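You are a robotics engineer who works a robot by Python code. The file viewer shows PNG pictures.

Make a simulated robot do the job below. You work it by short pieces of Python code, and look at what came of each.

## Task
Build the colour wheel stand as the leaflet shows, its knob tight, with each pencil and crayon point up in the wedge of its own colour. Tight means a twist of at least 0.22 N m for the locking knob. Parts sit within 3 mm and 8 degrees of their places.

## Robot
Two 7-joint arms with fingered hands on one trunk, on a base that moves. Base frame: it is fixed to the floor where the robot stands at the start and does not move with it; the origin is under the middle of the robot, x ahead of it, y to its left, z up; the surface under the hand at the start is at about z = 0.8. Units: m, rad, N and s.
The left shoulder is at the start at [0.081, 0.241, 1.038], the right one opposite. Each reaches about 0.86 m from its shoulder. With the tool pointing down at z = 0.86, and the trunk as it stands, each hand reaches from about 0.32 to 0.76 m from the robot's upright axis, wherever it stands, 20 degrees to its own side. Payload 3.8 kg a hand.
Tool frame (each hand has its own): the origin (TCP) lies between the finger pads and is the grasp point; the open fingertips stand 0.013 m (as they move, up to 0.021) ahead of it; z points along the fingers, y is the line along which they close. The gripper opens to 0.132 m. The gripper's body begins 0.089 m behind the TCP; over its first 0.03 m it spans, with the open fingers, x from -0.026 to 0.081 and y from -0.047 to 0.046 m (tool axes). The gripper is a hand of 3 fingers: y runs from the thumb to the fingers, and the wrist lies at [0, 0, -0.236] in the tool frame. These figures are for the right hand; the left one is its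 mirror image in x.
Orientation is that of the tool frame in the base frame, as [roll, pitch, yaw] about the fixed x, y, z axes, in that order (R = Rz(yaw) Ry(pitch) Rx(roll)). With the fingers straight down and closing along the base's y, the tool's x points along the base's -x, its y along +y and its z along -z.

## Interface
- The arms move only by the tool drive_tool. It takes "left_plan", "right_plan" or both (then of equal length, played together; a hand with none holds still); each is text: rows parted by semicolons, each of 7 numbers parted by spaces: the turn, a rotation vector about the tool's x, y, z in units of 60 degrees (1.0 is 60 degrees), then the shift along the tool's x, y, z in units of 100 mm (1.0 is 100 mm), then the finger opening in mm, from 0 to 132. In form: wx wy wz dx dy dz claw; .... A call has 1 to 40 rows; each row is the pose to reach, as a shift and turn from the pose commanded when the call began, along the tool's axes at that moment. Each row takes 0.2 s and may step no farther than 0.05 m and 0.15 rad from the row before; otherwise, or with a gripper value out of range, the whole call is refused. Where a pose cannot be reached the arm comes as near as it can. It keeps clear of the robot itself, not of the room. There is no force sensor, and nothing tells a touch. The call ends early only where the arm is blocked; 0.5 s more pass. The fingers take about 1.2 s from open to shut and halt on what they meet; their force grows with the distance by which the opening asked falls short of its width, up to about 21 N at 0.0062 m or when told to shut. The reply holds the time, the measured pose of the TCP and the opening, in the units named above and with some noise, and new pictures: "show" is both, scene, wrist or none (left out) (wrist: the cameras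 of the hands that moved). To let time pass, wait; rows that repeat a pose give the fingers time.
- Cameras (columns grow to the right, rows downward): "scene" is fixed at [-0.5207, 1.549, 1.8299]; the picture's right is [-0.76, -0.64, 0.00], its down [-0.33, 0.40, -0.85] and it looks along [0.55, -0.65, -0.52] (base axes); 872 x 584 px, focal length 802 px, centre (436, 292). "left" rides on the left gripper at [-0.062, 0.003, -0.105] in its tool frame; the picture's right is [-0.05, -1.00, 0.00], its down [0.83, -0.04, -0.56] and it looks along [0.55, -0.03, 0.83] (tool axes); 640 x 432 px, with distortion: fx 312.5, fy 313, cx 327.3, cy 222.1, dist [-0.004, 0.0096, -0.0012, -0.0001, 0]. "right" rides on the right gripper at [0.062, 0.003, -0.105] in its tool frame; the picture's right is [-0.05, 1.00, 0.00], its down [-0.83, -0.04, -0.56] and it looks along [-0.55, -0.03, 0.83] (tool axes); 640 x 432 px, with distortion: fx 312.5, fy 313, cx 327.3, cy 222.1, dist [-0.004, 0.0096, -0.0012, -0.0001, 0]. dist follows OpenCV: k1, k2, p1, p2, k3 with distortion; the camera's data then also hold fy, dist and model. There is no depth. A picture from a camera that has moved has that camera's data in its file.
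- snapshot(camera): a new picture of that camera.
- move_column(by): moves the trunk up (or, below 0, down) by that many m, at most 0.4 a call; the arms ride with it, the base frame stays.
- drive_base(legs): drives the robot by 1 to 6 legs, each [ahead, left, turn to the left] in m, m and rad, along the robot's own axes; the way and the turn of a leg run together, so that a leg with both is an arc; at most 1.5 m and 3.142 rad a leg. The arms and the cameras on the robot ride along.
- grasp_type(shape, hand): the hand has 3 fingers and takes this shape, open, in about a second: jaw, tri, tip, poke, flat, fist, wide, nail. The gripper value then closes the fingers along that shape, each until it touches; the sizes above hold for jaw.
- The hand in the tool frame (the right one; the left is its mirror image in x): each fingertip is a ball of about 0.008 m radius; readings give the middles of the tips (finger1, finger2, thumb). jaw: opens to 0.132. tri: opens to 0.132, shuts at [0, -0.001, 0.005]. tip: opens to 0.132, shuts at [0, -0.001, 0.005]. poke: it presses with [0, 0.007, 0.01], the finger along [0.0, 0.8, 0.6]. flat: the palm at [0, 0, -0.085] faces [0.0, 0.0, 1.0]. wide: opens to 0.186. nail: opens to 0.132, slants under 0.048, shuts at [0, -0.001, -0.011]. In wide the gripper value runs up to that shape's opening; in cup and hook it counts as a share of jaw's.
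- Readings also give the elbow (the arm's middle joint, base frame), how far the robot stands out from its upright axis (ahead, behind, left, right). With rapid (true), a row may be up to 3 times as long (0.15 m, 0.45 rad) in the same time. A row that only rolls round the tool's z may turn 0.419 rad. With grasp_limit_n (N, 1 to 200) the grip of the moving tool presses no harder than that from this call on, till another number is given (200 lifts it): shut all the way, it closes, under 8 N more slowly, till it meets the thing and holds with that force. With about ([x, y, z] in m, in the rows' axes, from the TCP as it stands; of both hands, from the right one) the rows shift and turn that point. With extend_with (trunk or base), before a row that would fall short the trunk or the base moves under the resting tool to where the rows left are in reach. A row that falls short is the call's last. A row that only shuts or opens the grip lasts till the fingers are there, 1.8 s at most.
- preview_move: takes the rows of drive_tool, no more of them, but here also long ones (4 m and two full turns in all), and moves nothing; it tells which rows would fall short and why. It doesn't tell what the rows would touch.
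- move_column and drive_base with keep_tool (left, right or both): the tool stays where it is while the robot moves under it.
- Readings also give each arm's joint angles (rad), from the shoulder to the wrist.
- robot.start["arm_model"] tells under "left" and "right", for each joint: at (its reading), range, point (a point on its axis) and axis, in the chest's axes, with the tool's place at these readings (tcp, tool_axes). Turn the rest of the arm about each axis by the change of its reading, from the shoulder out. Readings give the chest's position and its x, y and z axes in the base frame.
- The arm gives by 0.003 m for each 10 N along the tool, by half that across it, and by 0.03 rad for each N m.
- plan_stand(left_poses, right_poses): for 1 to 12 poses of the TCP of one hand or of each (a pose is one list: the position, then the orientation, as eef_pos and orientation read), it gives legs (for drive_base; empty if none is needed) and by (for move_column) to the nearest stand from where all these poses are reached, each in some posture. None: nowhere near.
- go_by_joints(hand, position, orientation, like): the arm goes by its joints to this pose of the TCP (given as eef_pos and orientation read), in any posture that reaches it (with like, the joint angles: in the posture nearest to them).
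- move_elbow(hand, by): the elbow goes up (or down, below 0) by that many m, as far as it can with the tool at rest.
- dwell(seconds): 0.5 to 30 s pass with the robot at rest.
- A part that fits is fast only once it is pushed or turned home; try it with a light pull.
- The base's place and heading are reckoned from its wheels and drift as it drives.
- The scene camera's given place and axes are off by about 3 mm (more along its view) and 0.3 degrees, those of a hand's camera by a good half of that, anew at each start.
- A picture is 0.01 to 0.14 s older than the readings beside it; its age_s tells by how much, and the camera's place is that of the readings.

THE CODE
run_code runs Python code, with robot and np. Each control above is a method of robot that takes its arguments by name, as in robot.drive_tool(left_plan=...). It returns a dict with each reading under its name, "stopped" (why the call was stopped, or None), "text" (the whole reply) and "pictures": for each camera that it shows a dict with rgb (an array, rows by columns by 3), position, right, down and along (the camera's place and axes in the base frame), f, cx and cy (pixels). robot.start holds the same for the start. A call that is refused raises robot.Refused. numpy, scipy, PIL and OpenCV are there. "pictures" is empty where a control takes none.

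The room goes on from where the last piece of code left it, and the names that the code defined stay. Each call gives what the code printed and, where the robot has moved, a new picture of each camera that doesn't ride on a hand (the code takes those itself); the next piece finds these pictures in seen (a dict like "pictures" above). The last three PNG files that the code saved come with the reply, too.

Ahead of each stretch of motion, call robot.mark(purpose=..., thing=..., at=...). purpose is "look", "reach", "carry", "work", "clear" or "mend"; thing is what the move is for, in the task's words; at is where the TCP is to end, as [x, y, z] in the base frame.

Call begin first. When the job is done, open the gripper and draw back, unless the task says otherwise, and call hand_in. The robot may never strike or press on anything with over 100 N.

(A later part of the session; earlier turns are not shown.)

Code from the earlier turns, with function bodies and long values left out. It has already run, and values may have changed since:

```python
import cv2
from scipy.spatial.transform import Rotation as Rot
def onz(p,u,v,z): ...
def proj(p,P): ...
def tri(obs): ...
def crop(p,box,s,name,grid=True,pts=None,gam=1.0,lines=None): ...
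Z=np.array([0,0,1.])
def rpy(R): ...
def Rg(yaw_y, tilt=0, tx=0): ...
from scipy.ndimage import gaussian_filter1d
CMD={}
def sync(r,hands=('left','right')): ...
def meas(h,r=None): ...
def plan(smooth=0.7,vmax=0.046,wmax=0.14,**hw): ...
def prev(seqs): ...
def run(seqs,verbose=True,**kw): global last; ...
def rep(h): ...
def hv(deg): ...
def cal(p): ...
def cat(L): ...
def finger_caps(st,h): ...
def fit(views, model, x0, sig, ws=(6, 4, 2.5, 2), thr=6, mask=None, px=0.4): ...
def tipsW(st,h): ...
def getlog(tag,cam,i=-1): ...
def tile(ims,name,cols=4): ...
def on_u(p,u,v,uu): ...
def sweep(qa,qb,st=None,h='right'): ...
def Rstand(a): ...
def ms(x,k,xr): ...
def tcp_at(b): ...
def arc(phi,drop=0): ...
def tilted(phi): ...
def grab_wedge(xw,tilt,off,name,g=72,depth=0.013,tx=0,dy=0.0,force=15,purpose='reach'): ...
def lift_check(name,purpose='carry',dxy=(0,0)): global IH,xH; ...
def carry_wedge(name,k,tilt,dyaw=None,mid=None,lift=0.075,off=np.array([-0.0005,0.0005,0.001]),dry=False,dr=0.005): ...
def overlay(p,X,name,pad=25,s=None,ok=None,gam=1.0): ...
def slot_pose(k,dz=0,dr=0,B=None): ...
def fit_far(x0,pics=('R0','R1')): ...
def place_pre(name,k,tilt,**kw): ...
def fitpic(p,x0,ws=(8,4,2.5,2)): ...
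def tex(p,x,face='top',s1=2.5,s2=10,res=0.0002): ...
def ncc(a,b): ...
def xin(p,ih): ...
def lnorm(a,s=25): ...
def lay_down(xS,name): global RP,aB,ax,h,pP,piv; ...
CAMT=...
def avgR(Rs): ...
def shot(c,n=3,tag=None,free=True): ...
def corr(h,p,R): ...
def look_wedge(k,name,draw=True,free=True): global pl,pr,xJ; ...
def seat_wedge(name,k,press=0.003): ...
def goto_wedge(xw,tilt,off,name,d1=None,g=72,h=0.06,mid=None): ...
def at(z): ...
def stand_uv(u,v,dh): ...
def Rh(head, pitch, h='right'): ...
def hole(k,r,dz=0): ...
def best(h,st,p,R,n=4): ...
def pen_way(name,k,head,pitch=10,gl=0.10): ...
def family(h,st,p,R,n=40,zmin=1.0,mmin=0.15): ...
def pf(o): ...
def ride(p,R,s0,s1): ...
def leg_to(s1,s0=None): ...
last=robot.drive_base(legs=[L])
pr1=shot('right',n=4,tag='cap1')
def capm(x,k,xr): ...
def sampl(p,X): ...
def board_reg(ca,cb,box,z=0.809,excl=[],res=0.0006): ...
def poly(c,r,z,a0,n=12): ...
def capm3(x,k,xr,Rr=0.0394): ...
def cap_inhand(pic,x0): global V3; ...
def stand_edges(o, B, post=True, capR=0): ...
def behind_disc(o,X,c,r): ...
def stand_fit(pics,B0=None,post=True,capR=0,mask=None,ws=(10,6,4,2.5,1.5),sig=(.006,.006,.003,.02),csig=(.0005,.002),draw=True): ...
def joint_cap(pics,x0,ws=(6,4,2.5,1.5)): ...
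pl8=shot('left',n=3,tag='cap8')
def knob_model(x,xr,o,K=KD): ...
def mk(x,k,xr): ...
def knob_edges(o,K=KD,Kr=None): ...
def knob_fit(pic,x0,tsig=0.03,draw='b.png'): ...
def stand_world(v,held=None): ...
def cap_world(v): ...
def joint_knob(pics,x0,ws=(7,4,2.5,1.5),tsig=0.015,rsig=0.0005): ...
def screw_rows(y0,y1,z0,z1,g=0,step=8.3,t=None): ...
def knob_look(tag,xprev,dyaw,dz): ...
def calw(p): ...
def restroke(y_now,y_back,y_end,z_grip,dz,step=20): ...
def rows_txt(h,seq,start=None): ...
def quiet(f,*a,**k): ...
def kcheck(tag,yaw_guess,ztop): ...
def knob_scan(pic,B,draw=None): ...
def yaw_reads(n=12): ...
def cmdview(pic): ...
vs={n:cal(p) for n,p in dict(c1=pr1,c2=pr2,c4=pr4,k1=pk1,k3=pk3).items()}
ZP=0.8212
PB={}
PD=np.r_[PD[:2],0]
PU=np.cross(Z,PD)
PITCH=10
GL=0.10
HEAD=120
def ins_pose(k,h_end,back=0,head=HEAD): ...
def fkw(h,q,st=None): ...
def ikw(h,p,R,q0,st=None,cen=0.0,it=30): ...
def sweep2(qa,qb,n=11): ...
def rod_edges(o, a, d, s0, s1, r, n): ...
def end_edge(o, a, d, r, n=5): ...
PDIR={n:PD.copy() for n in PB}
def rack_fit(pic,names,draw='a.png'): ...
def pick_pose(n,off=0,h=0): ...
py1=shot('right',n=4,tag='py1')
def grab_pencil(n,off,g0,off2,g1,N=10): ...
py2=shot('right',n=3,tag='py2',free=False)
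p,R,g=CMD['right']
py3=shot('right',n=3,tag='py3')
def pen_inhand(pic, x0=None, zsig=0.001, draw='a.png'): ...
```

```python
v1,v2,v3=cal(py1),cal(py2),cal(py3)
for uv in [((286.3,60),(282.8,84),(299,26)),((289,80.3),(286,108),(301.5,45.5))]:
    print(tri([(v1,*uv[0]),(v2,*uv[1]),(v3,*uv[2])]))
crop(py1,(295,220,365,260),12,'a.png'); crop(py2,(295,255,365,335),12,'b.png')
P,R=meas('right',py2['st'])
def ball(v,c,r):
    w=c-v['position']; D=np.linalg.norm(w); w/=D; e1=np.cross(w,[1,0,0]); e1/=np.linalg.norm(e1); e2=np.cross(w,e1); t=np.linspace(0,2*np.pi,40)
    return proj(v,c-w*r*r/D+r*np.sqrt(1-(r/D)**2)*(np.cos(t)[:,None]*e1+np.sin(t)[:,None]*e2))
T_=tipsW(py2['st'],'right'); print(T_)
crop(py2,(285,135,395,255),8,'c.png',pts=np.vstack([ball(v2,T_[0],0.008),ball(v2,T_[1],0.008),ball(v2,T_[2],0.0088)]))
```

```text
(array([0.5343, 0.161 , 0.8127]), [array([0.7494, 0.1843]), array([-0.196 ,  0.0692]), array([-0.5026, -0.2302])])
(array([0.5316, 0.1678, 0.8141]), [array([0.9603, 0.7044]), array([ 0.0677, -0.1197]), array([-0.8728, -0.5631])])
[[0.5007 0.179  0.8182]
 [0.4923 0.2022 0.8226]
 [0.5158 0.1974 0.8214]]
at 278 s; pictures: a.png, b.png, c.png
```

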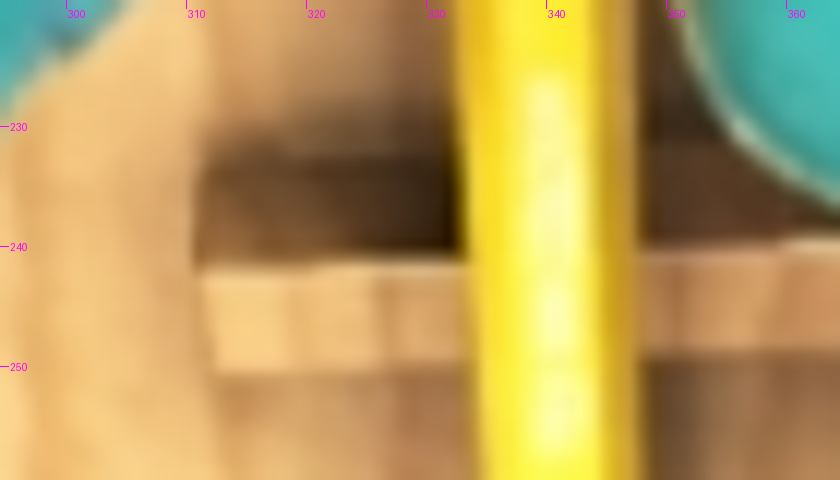

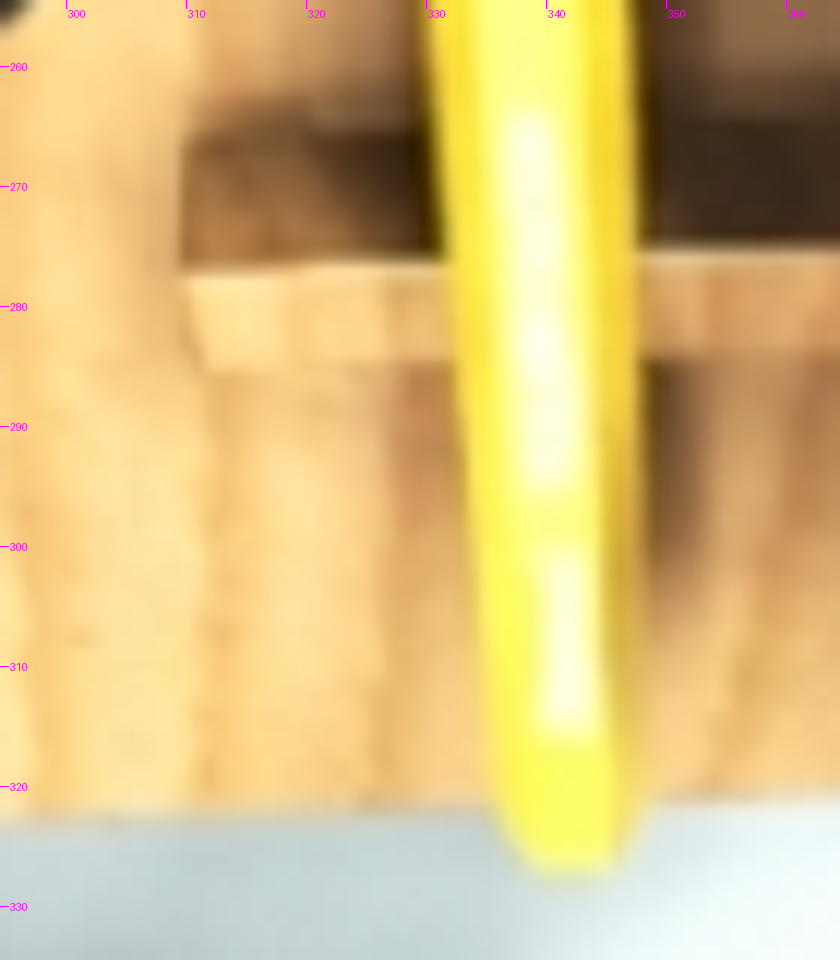

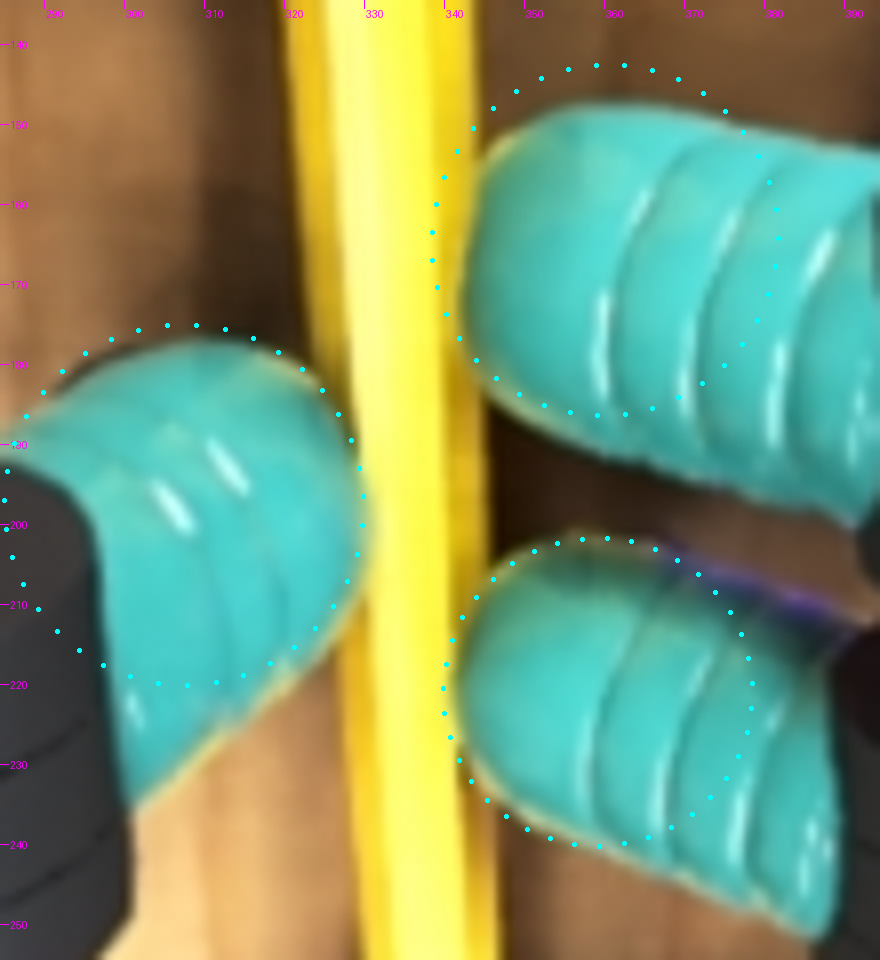

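```python
def cmdv(q,dz=0):
    t,M=CAMT['right']; P,R=q['raw'][4]+[0,0,dz],q['raw'][5]; v=dict(q); v.update(position=P+R@t,right=R@M[0],down=R@M[1],along=R@M[2]); return cal(v)
for nm,(a_,b_,c_) in {'fused':(v1,v2,v3),'cmd':(cmdv(py1),cmdv(py2),cmdv(py3))}.items():
    print(nm)
    for uv in [((311,242.3),(309.7,277)),((312.5,250.5),(311.5,285.5)),((310.7,232.5),(309.6,265.8)),((342,291.3),(342,327.3))]:
        print('  ',tri([(a_,*uv[0]),(b_,*uv[1])])[0])
    for uv in [((286.3,60),(282.8,84),(299,26)),((289,80.3),(286,108),(301.5,45.5))]:
        print('  ',tri([(a_,*uv[0]),(b_,*uv[1]),(c_,*uv[2])])[0])
crop(py3,(295,190,385,270),10,'a.png'); crop(pr1,(40,0,100,40),14,'b.png'); crop(pr1,(210,0,270,40),14,'c.png')
for z in (0.813,0.815,0.8175):
    print(z,[np.linalg.norm(onz(v,*a,z)-onz(v,*b,z)).round(4) for v,a,b in [(v1,(286.3,60),(311,242.3)),(v2,(282.8,84),(309.7,277))]])
```

```text
fused
   [0.4988 0.2577 0.8137]
   [0.4963 0.2631 0.8152]
   [0.5    0.2546 0.8085]
   [0.4687 0.2895 0.8229]
   [0.5343 0.161  0.8127]
   [0.5316 0.1678 0.8141]
cmd
   [0.5009 0.2504 0.8206]
   [0.4985 0.2556 0.822 ]
   [0.5019 0.2476 0.8156]
   [0.4723 0.2805 0.8294]
   [0.5343 0.1594 0.8174]
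   [0.5316 0.1659 0.8188]
0.813 [np.float64(0.1039), np.float64(0.104)]
0.815 [np.float64(0.1023), np.float64(0.102)]
0.8175 [np.float64(0.1003), np.float64(0.0995)]
at 278 s; pictures: a.png, b.png, c.png
```

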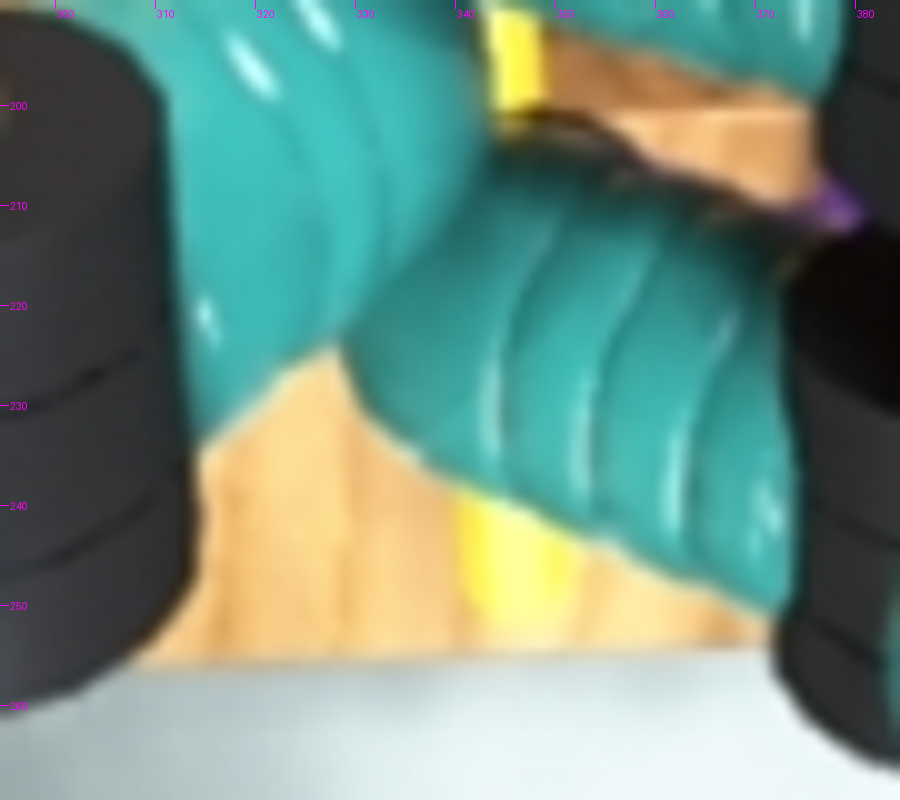

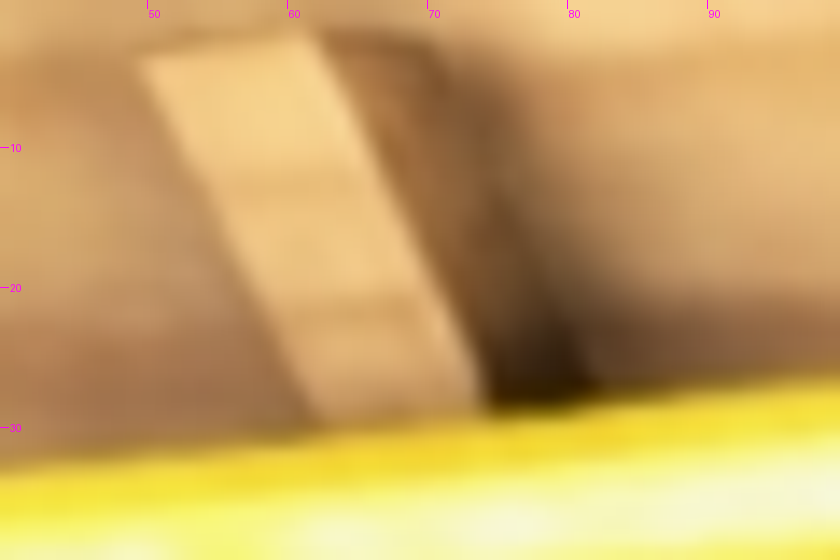

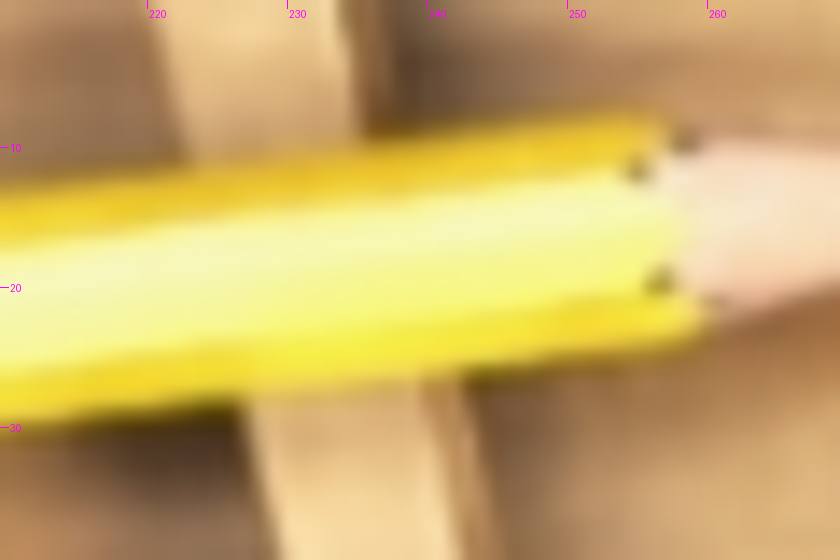

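```python
PITCH=6; GL=0.106; DZP=-0.0029
def pick_pose(n,off=0,h=0):
    d=PDIR[n]; R=Rg(np.degrees(np.arctan2(d[1],d[0]))-90,PITCH); c=PB[n]+d*GL+PU*off+Z*(h+DZP)
    return c-R@[0,0,0.0047],R
PB['yellow']=PB['yellow']+PU*0.0025
ph,Rh_=pick_pose('yellow',0.0,0.026)
robot.mark(purpose='mend',thing='yellow pencil',at=list(pick_pose('yellow')[0]))
p,R,g=CMD['right']; run({'right':[(p+(ph-p)*0.5,Rg(200.1,8),15),(ph,Rh_,15)]})
py4=shot('right',n=4,tag='py4'); rack_fit(py4,['yellow','purple','orange']); print(last['right_fingertips'])
```

```text
right t=279.3 pos [0.5082 0.1896 0.848 ] err mm [ 0.   2.1 -1. ] rot deg [0.27 0.14 0.12] grip 0.0142 q [ 134.   82. -113.   94.  -65.   70.   23.]
yellow lat 1.10 along 0.76 yaw 2.79 u 0.5427 85 0.16
purple lat -0.99 along 0.67 yaw -0.50 u 0.5141 42 1.0
orange lat -0.04 along 0.35 yaw 0.71 u 0.4899 23 0.58
[[0.0119, 0.0148, 0.0051], [-0.0123, 0.0156, 0.005], [0.0, -0.0168, 0.0043]]
at 279 s; pictures: scene, a.png
```

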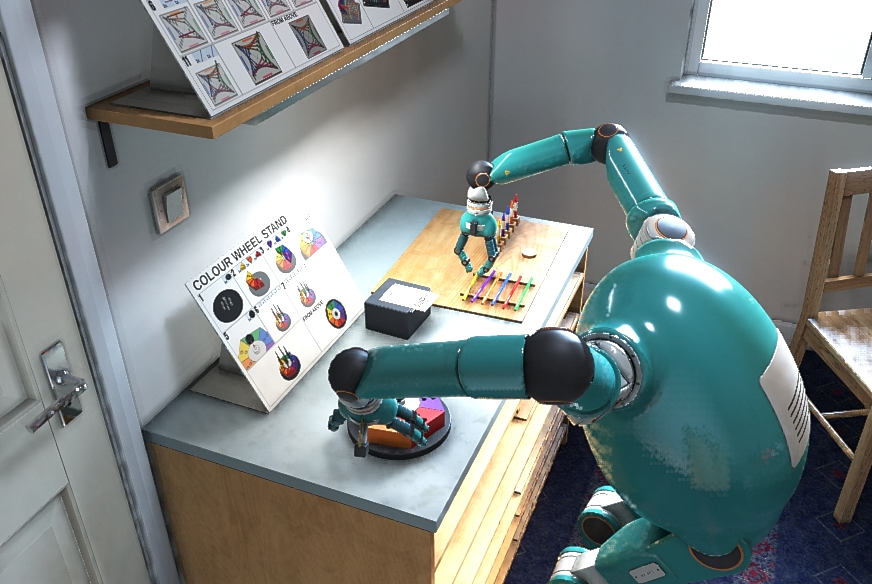

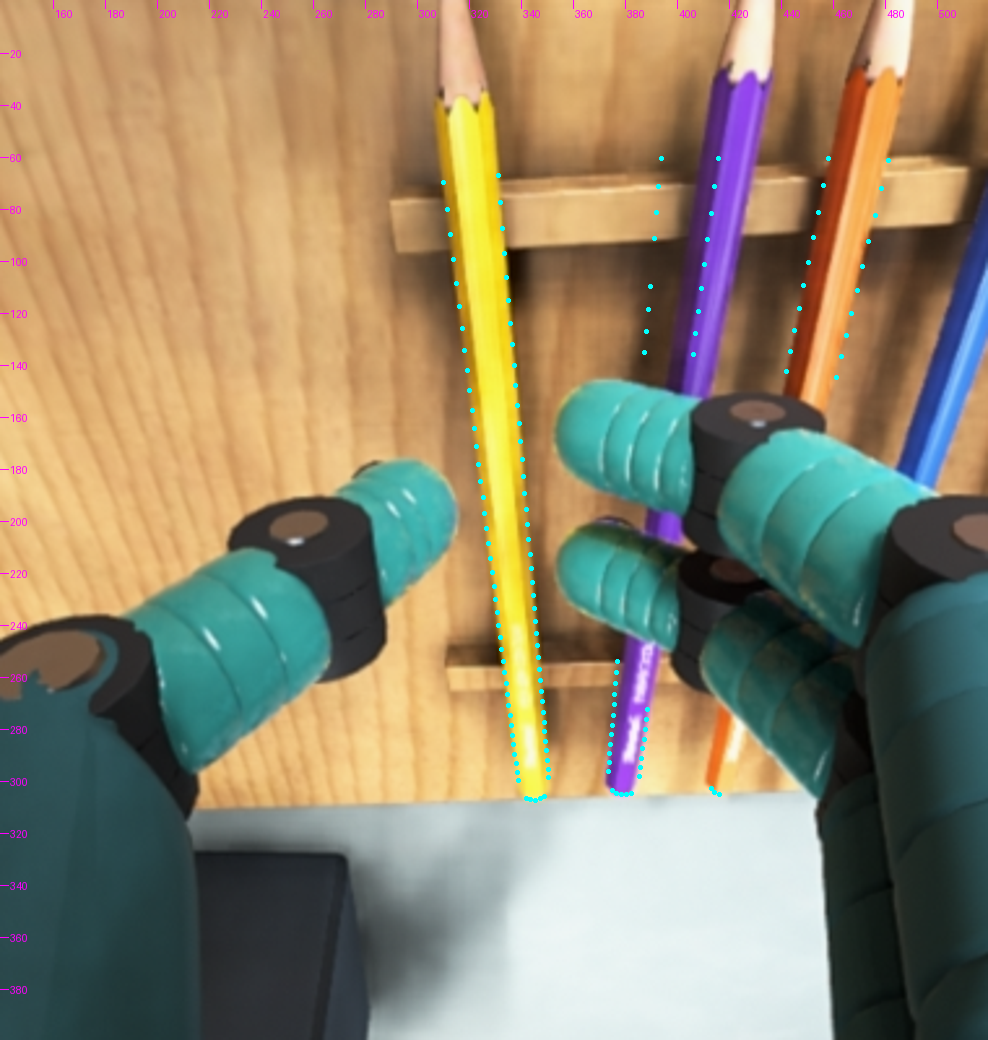

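```python
def grab_pencil(n,off,g0,off2,g1,N=5):
    rows=[(*pick_pose(n,off,0.015),g0),(*pick_pose(n,off,0.007),g0),(*pick_pose(n,off,0.003),g0),(*pick_pose(n,off2,0.0),g1)]
    rows.append((rows[-1][0],rows[-1][1],0)); run({'right':rows},grasp_limit_n=N)
grab_pencil('yellow',0.0005,15,0.0005,12)
py5=shot('right',n=3,tag='py5',free=False); print(last['right_fingertips']); crop(py5,(285,135,395,255),8,'a.png'); crop(py5,(140,0,520,400),2.6,'b.png')
```

```text
right t=281.0 pos [0.5091 0.1876 0.8245] err mm [-0.8  0.2  1.5] rot deg [ 0.09  0.13 -0.31] grip 0.0058 q [ 134.   81. -116.   94.  -64.   67.   19.]
[[0.0121, 0.0109, 0.0055], [-0.0118, 0.0103, 0.0056], [-0.0005, -0.0115, 0.0049]]
at 281 s; pictures: scene, a.png, b.png
```

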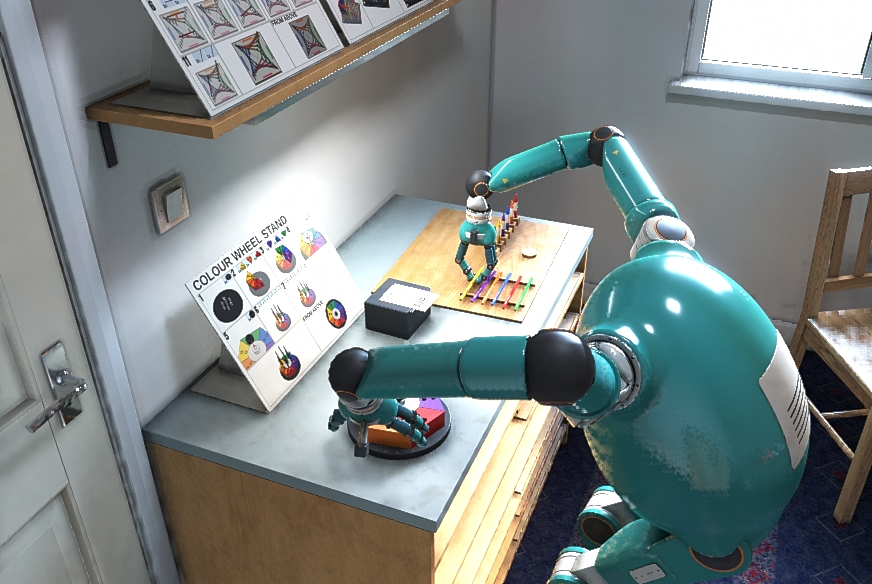

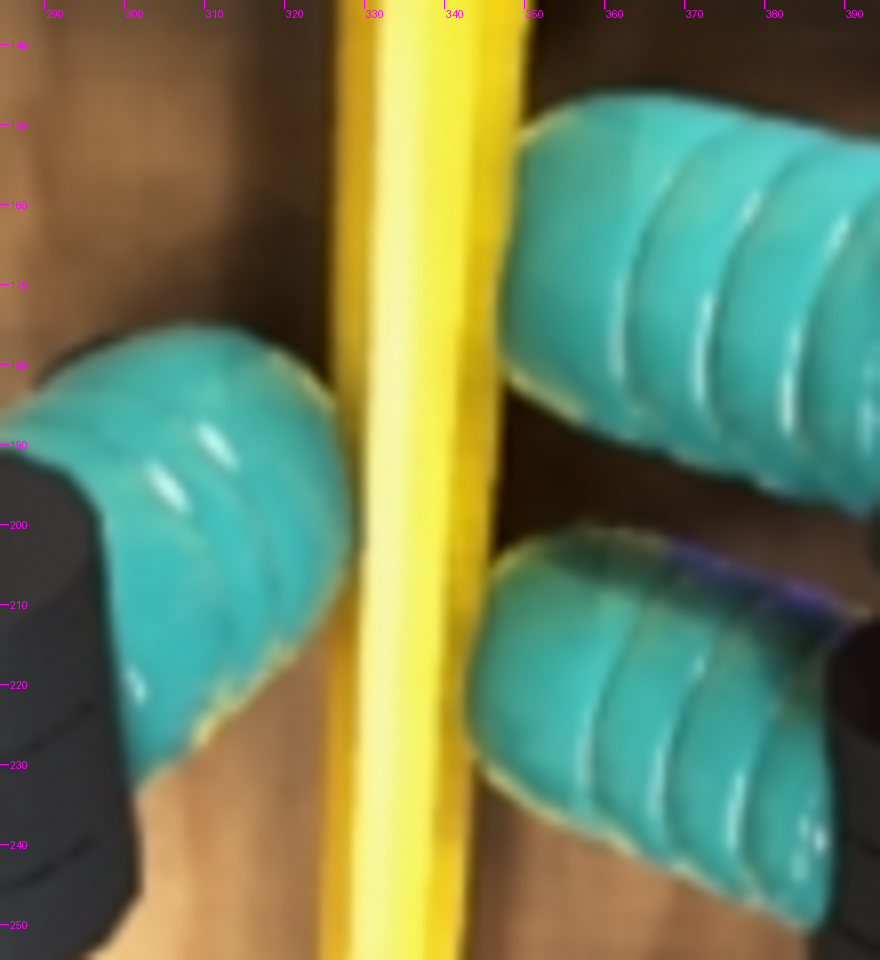

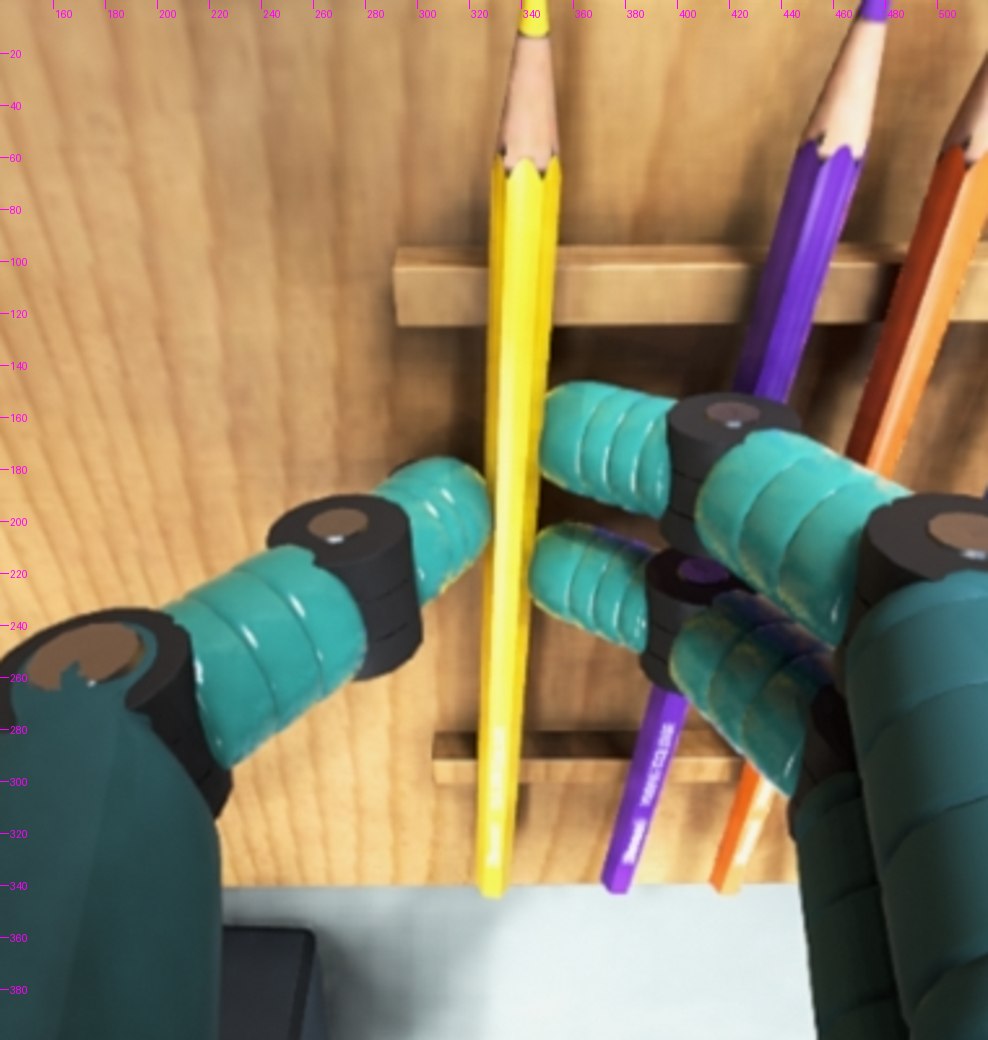

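```python
_=pen_inhand(py5,np.array([0.001,0.004,0.07,np.radians(PITCH),GL]),zsig=0.002,draw=None)
p,R,g=CMD['right']
robot.mark(purpose='carry',thing='yellow pencil',at=list(ins_pose(1,-0.025)[0]))
run({'right':[(p+[0,0,z],R,0) for z in (0.005,0.012,0.02,0.03)]})
py6=shot('right',n=3,tag='py6'); print(last['right_fingertips'])
ia,idr,ix=pen_inhand(py6,_[2],zsig=0.002,draw='b.png'); crop(py6,(285,135,395,255),8,'a.png')
```

```text
pencil in hand: y 0.84 z 0.56 yaw 4.12 pitch 6.84 len 105.0 end [-103.9   -6.7   13. ] 77 0.2
right t=282.2 pos [0.5113 0.1886 0.8533] err mm [1.4 1.2 0.3] rot deg [ 0.21  0.13 -0.2 ] grip 0.005 q [ 137.   81. -115.   93.  -63.   71.   19.]
[[0.0121, 0.0109, 0.0055], [-0.0118, 0.0103, 0.0056], [-0.0006, -0.0105, 0.0035]]
pencil in hand: y 2.76 z 17.84 yaw 5.52 pitch -2.60 len 94.9 end [-94.4  -6.4  13.6] 75 0.78
at 282 s; pictures: scene, b.png, a.png
```

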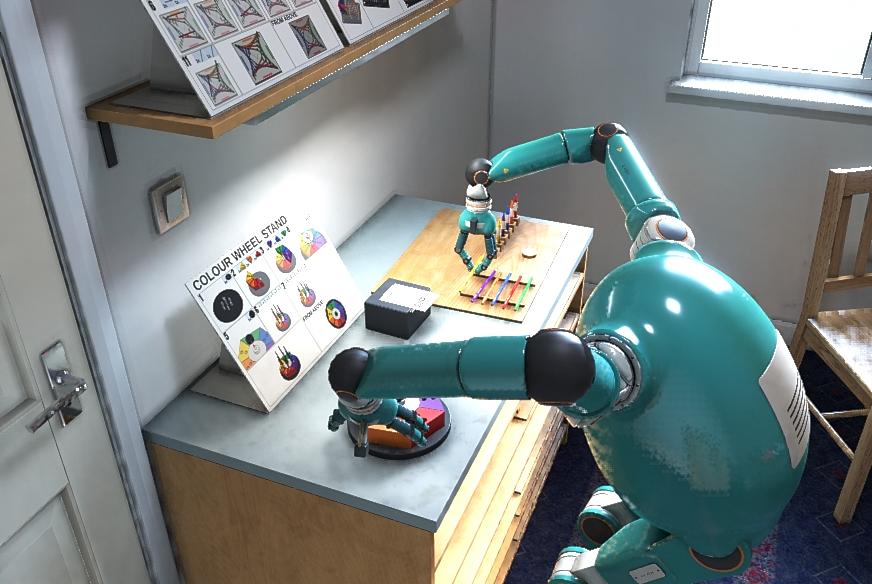

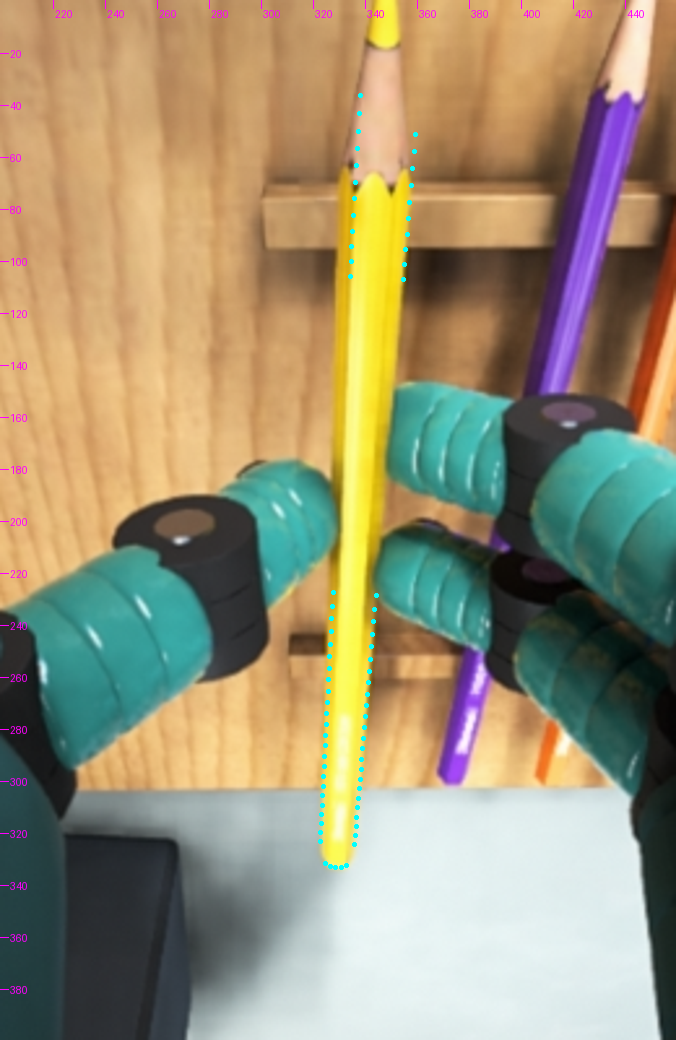

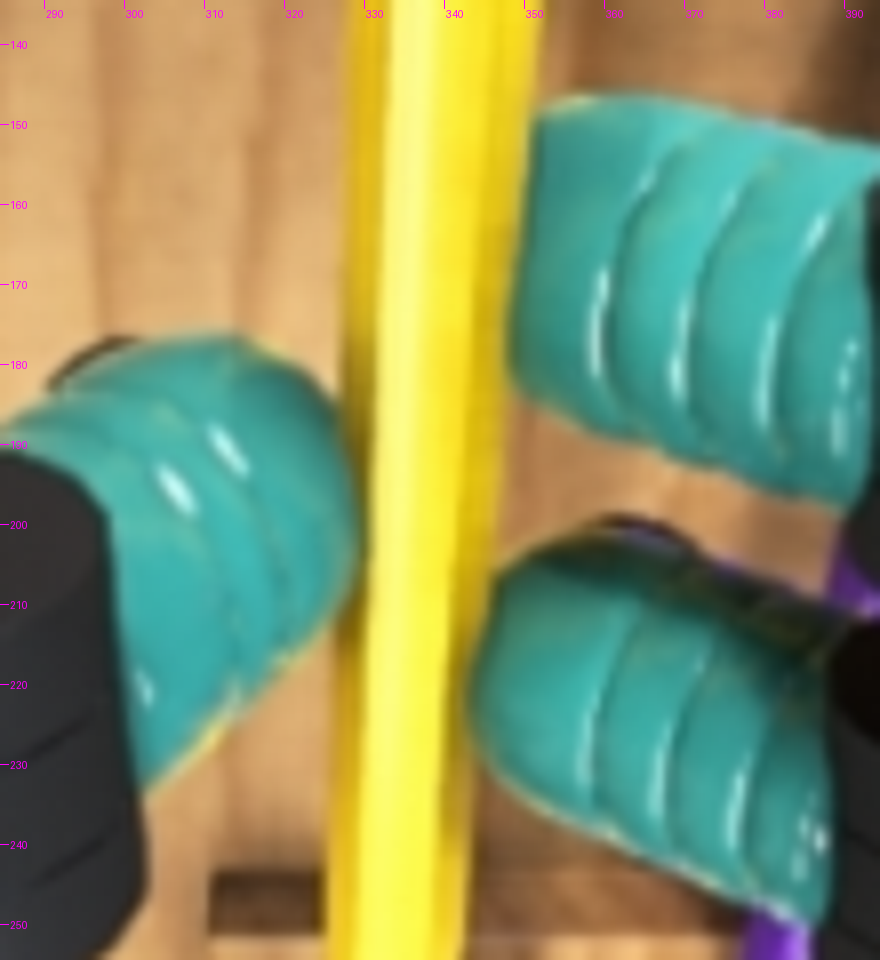

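```python
def endpx(p,u0,v0,w=14):
    im=p['rgb'].astype(float); sat=(im.max(2)-im.min(2))[int(v0-w):int(v0+w),int(u0-2):int(u0+3)].mean(1); g=-np.diff(gaussian_filter1d(sat,1)); i=g.argmax()
    return int(v0-w)+i+0.5+0.5*(g[i-1]-g[i+1])/(g[i-1]-2*g[i]+g[i+1])
print(endpx(py5,328,344),endpx(py6,329,333))
for i in range(6):
    r=robot.snapshot(camera='right'); print(r.get('clock'),endpx(r['pictures']['right'],329,333))
v4=cal(py4)
for nm,uv in dict(blunt=(345,307.5),apex=(317.3,36),corner=(322,42)).items(): print(nm,(onz(v4,*uv,ZP+0.0035)-PB['yellow'])@PDIR['yellow'])
c1=vs['c1']; b_=onz(c1,7,44.5,ZP)
for nm,uv,dz in [('apex',(258.7,16),.0035),('lead',(277.5,13),0.001),('tip',(291.5,11.5),0)]: print(nm,(onz(c1,*uv,ZP+dz)-b_)@PD)
crop(py6,(315,0,375,90),10,'a.png')
```

```text
344.2225698108277 332.92448432939295
None 332.91849755806834
None 332.9201570912373
None 332.93631171495963
None 332.9154527988509
None 332.8979471646285
None 332.92149070128073
blunt -0.0003740602414891172
apex 0.1559831956017251
corner 0.1540530748339974
apex 0.15614134276611932
lead 0.1668568248154569
tip 0.1749620929581703
at 282 s; pictures: a.png
```

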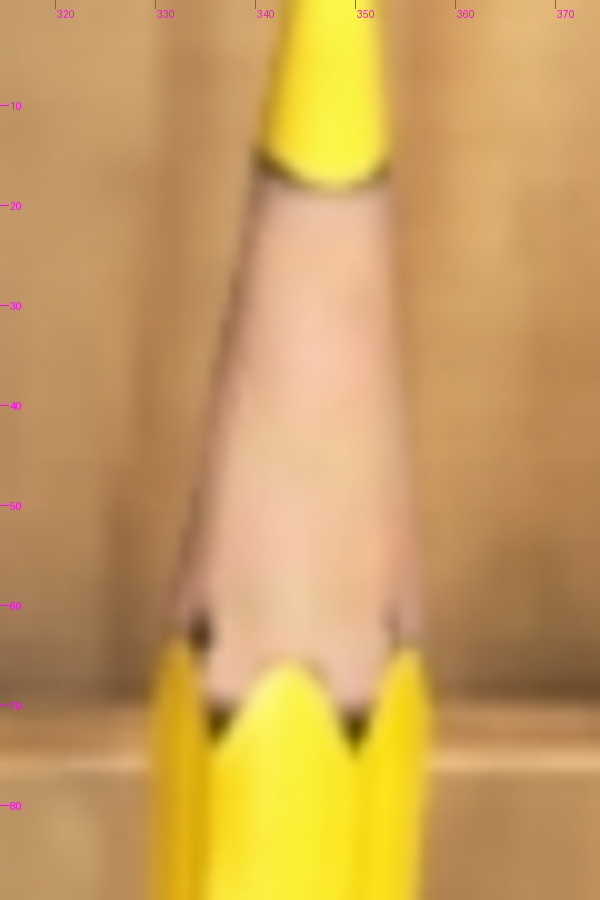

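```python
def pen_ad(x):
    d=np.array([np.cos(x[3])*np.cos(x[2]),np.sin(x[2]),-np.sin(x[3])*np.cos(x[2])]); return np.array([0,x[0],x[1]])-d*x[4],d
def ring(o,c,d,r,n=5,span=45):
    w=o-c; w=w-d*(w@d); w/=np.linalg.norm(w); e=np.cross(d,w); t=np.radians(np.linspace(-span,span,n))
    return c+r*(np.cos(t)[:,None]*w+np.sin(t)[:,None]*e),(-np.sin(t)[:,None]*w+np.cos(t)[:,None]*e)
HUE={'yellow':(48,68),'orange':(15,42),'red':(345,372),'purple':(258,295),'blue':(200,240),'green':(115,160)}
def colmask(p,n,smin=0.42):
    hsv=cv2.cvtColor(p['rgb'].astype(np.float32)/255,cv2.COLOR_RGB2HSV); lo,hi=HUE[n]; h_=(hsv[...,0]-lo)%360
    return ((h_<hi-lo)&(hsv[...,1]>smin)&(hsv[...,2]>0.2)).astype(float)
def pen_edges(o,a,d,grip=None):
    L=rod_edges(o,a,d,0.004,(grip or 0.106)-0.03,0.0039,24)+rod_edges(o,a,d,(grip or 0.106)+0.024,0.151,0.0039,10)+[end_edge(o,a,d,0.0036),ring(o,a+d*0.1669,d,0.0016,5,35)]
    return cat(L)
def pen_inhand(pic,x0=None,zsig=0.0015,draw='a.png',ws=(7,4,2.5,2),psig=0.06):
    v=cal(pic); P,R=meas('right',pic['st']); o=v['position']; v.pop('st')
    x0=np.array([0.0008,0.004,0,np.radians(PITCH),GL]) if x0 is None else np.array(x0)
    def m(x,k,xr):
        a,d=pen_ad(x); return pen_edges(o,P+R@a,R@d)
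    x,inf=fit([v],m,x0,[.002,zsig,.06,psig,.003],ws=ws,thr=3,px=0.6)
    a,d=pen_ad(x); print('pencil in hand: y %.2f z %.2f yaw %.2f pitch %.2f len %.1f'%(x[0]*1e3,x[1]*1e3,np.degrees(x[2]),np.degrees(x[3]),x[4]*1e3),'end',(a*1e3).round(1),inf['n'],inf['rms'])
    if draw: crop(pic,(220,0,440,400),2.6,draw,pts=proj(v,m(x,0,x)[0])[inf['M'][0][2]])
    return a,d,x
ia,idr,ix=pen_inhand(py5,[0.0008,0.002,0.07,np.radians(6),0.106],draw='b.png')
ia,idr,ix=pen_inhand(py6,[0.0008,0.002,0.08,np.radians(11),0.106])
```

```text
pencil in hand: y 0.85 z 0.81 yaw 4.11 pitch 7.12 len 106.4 end [-105.3   -6.8   14. ] 78 0.21
pencil in hand: y 1.21 z 1.26 yaw 4.19 pitch 10.96 len 106.6 end [-104.4   -6.6   21.5] 78 0.21
at 282 s; pictures: b.png, a.png
```

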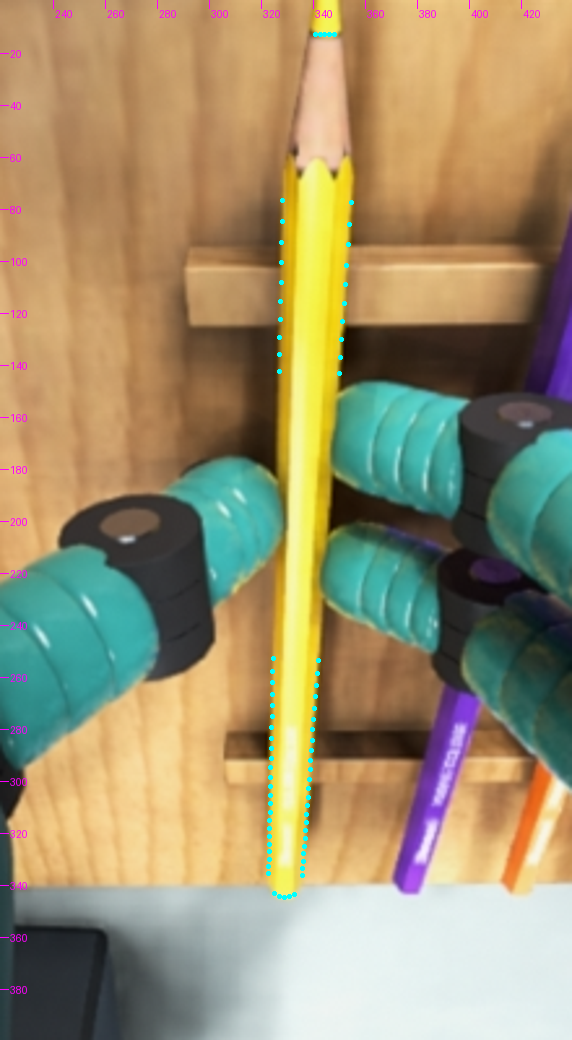

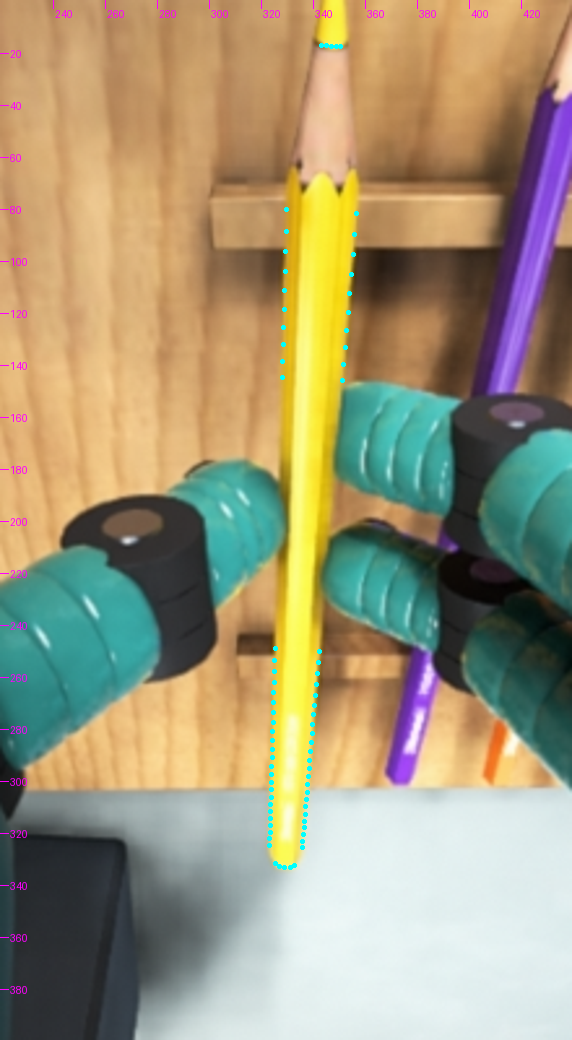

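```python
def upright(d,head,h='right'):
    R=Rh(head,np.degrees(np.arctan2(-d[2],abs(d[0]))),h); w=R@d; ax_=np.cross(w,Z); return Rot.from_rotvec(ax_/(np.linalg.norm(ax_)+1e-12)*np.arcsin(np.linalg.norm(ax_))).as_matrix()@R
def ins_pose(k,h_end,back=0,head=HEAD,a=None,d=None,r=0.049):
    a=ia if a is None else a; d=idr if d is None else d
    R=upright(d,head); e=hole(k,r,h_end)-np.r_[hv(head)[:2],0]*back
    return e-R@a,R
QS=np.radians([138,68,-96,116,-96,47,3]); pS,RS,_P=fkw('right',QS); pS=pS+[0,-0.01,0.012]; print(pS)
pv,Rv=ins_pose(1,0.05,0.075); qv,e,m=ikw('right',pv,Rv,np.radians([137,35,-118,85,-135,-50,-32])); print(np.degrees(qv).round(0),e,m)
p,R,g=CMD['right']
sq=plan(right=[(p+[-0.005,0.03,0.05],R,0),(pS,RS,0)],vmax=0.035,wmax=0.13,smooth=0.7); prev(sq)
run(sq)
py7=shot('right',n=3,tag='py7'); ia,idr,ix=pen_inhand(py7,ix); dpen=idr
pv,Rv=ins_pose(1,0.05,0.075); qv,e,m=ikw('right',pv,Rv,qv); sweep2(np.array(last['right_joint angles']),qv,8)
```

```text
[0.468  0.4549 0.9656]
[ 141.   37. -119.   80. -136.  -51.  -32.] 2.4335274638905217e-16 0.48085356160372283
rows 15 | every row is in reach
right fingertips at the last pose, as now bent (base frame): [[0.483, 0.448, 0.961], [0.461, 0.45, 0.952], [0.468, 0.466, 0.967]]
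right t=285.7 pos [0.4673 0.4551 0.9684] err mm [-0.7  0.2  2.8] rot deg [ 0.34  0.1  -0.16] grip 0.0054 q [ 144.   70. -101.  116.  -92.   44.    1.]
pencil in hand: y 1.09 z 1.04 yaw 2.91 pitch 13.40 len 106.6 end [-103.5   -4.3   25.7] 78 0.23
0.0 tcp [0.468 0.455 0.966] blunt [0.384 0.479 0.905] point [0.53 0.44 1.  ] wrist [0.38 0.33 1.15] elbow [0.32 0.05 1.2 ]
0.1 tcp [0.49  0.509 0.985] blunt [0.413 0.529 0.914] point [0.55 0.5  1.03] wrist [0.4  0.35 1.14] elbow [0.33 0.07 1.21]
0.3 tcp [0.499 0.559 1.004] blunt [0.431 0.573 0.923] point [0.55 0.55 1.06] wrist [0.42 0.37 1.13] elbow [0.33 0.1  1.21]
0.4 tcp [0.493 0.601 1.021] blunt [0.436 0.611 0.93 ] point [0.53 0.6  1.08] wrist [0.43 0.39 1.11] elbow [0.34 0.12 1.2 ]
0.6 tcp [0.473 0.635 1.031] blunt [0.43  0.642 0.933] point [0.5  0.64 1.1 ] wrist [0.44 0.41 1.1 ] elbow [0.34 0.15 1.2 ]
0.7 tcp [0.441 0.659 1.033] blunt [0.413 0.663 0.93 ] point [0.46 0.66 1.1 ] wrist [0.46 0.43 1.09] elbow [0.35 0.17 1.2 ]
0.9 tcp [0.402 0.67  1.026] blunt [0.388 0.673 0.92 ] point [0.41 0.68 1.1 ] wrist [0.47 0.45 1.08] elbow [0.35 0.2  1.19]
1.0 tcp [0.361 0.667 1.011] blunt [0.359 0.671 0.904] point [0.36 0.67 1.08] wrist [0.47 0.47 1.07] elbow [0.35 0.23 1.19]
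at 286 s; pictures: scene, a.png
```

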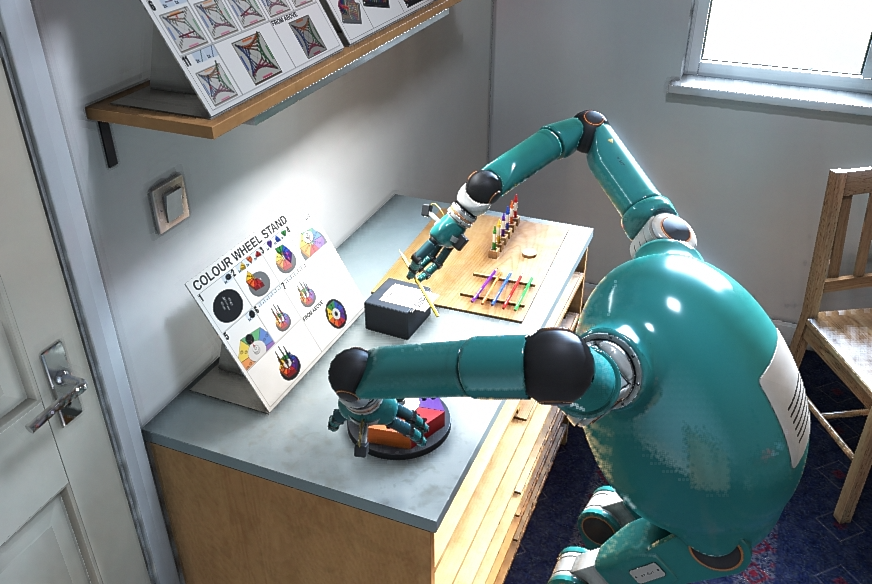

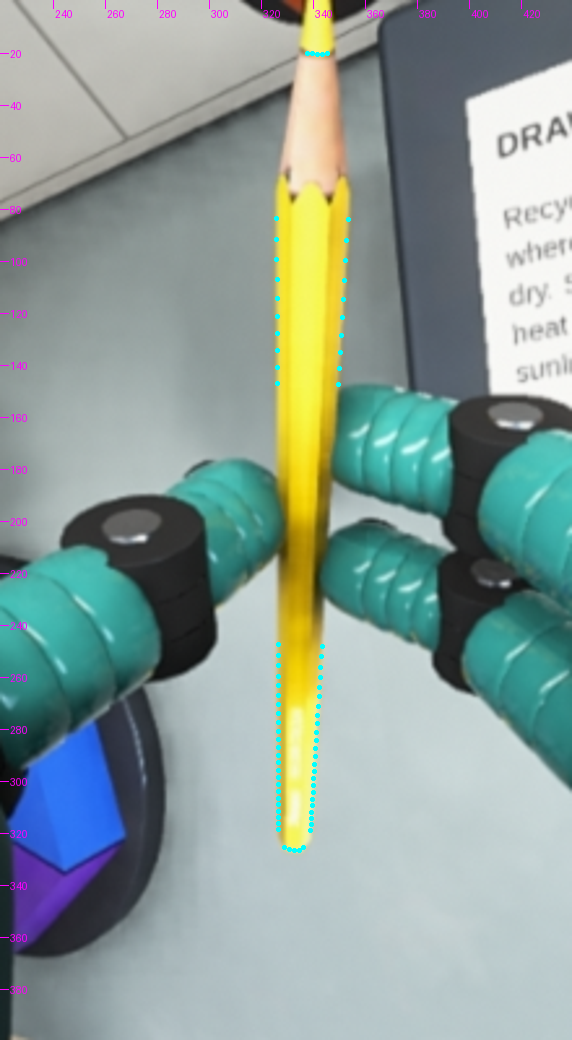

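```python
def gbj(h,p,R,like):
    global last
    r=robot.go_by_joints(hand=h,position=[float(a) for a in p],orientation=[float(a) for a in rpy(R)],like=[float(a) for a in like]); last=r
    CMD[h]=[np.array(p,float),R,CMD[h][2]]
    if r['stopped'] or 'short' in r['text']: print('!!',r['text']); sync(r,(h,))
    rep(h); return r
robot.mark(purpose='carry',thing='yellow pencil',at=list(ins_pose(1,-0.025)[0]))
gbj('right',pv,Rv,qv)
py8=shot('right',n=3,tag='py8'); ia,idr,ix=pen_inhand(py8,ix); pl8=shot('left',n=3,tag='py8'); crop(py8,(0,0,640,432),1.5,'b.png'); crop(pl8,(200,90,460,432),2.8,'c.png')
```

```text
Traceback (most recent call last):
  File "code153", line 8, in <module>
    gbj('right',pv,Rv,qv)
    ~~~^^^^^^^^^^^^^^^^^^
  File "code153", line 3, in gbj
    r=robot.go_by_joints(hand=h,position=[float(a) for a in p],orientation=[float(a) for a in rpy(R)],like=[float(a) for a in like]); last=r
Refused: it found no way there; nothing moved
at 286 s; pictures: scene
```

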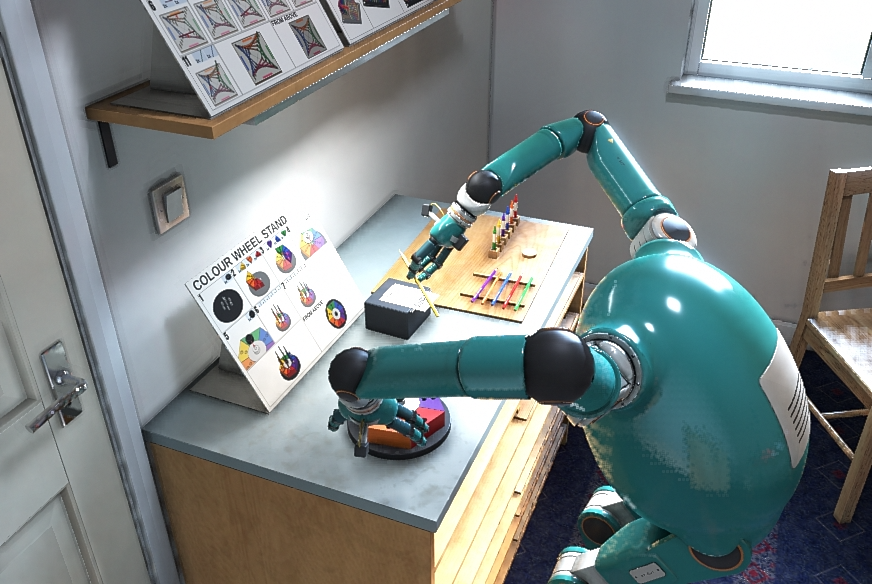

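```python
qa=np.array(last['right_joint angles'])
def jrows(qa,qb,n,g=0,h='right'):
    out=[]; e0=CMD[h][0]-fkw(h,qa)[0]; dR=CMD[h][1]@fkw(h,qa)[1].T; w=Rot.from_matrix(dR).as_rotvec()
    for s in np.linspace(0,1,n+1)[1:]:
        t,R,_=fkw(h,qa+(qb-qa)*s); out.append((t+e0*(1-s),Rot.from_rotvec(w*(1-s)).as_matrix()@R,g))
    return out
rows=jrows(qa,qv,16); prev({'right':rows})
prev({'right':[(pv,Rv,0)]})
print(robot.plan_stand(right_poses=[list(map(float,np.r_[pv,rpy(Rv)]))]))
print(np.degrees(qv).round(0),rpy(Rv),np.abs(Rot.from_euler('xyz',rpy(Rv)).as_matrix()-Rv).max())
```

```text
rows 16 | every row is in reach
right fingertips at the last pose, as now bent (base frame): [[0.366, 0.678, 1.022], [0.369, 0.674, 0.999], [0.351, 0.665, 1.009]]
rows 1 | every row is in reach
right fingertips at the last pose, as now bent (base frame): [[0.366, 0.678, 1.022], [0.369, 0.674, 0.999], [0.351, 0.665, 1.009]]
{'stopped': None, 'text': 'legs: [[0.0, 0.075, 0.0]]\nby: 0.0', 'legs': [[0.0, 0.075, 0.0]], 'by': 0.0, 'pictures': {}}
[ 143.   37. -121.   80. -137.  -51.  -29.] [ 2.9256 -1.3316  2.3044] 3.3306690738754696e-16
at 286 s; pictures: scene
```

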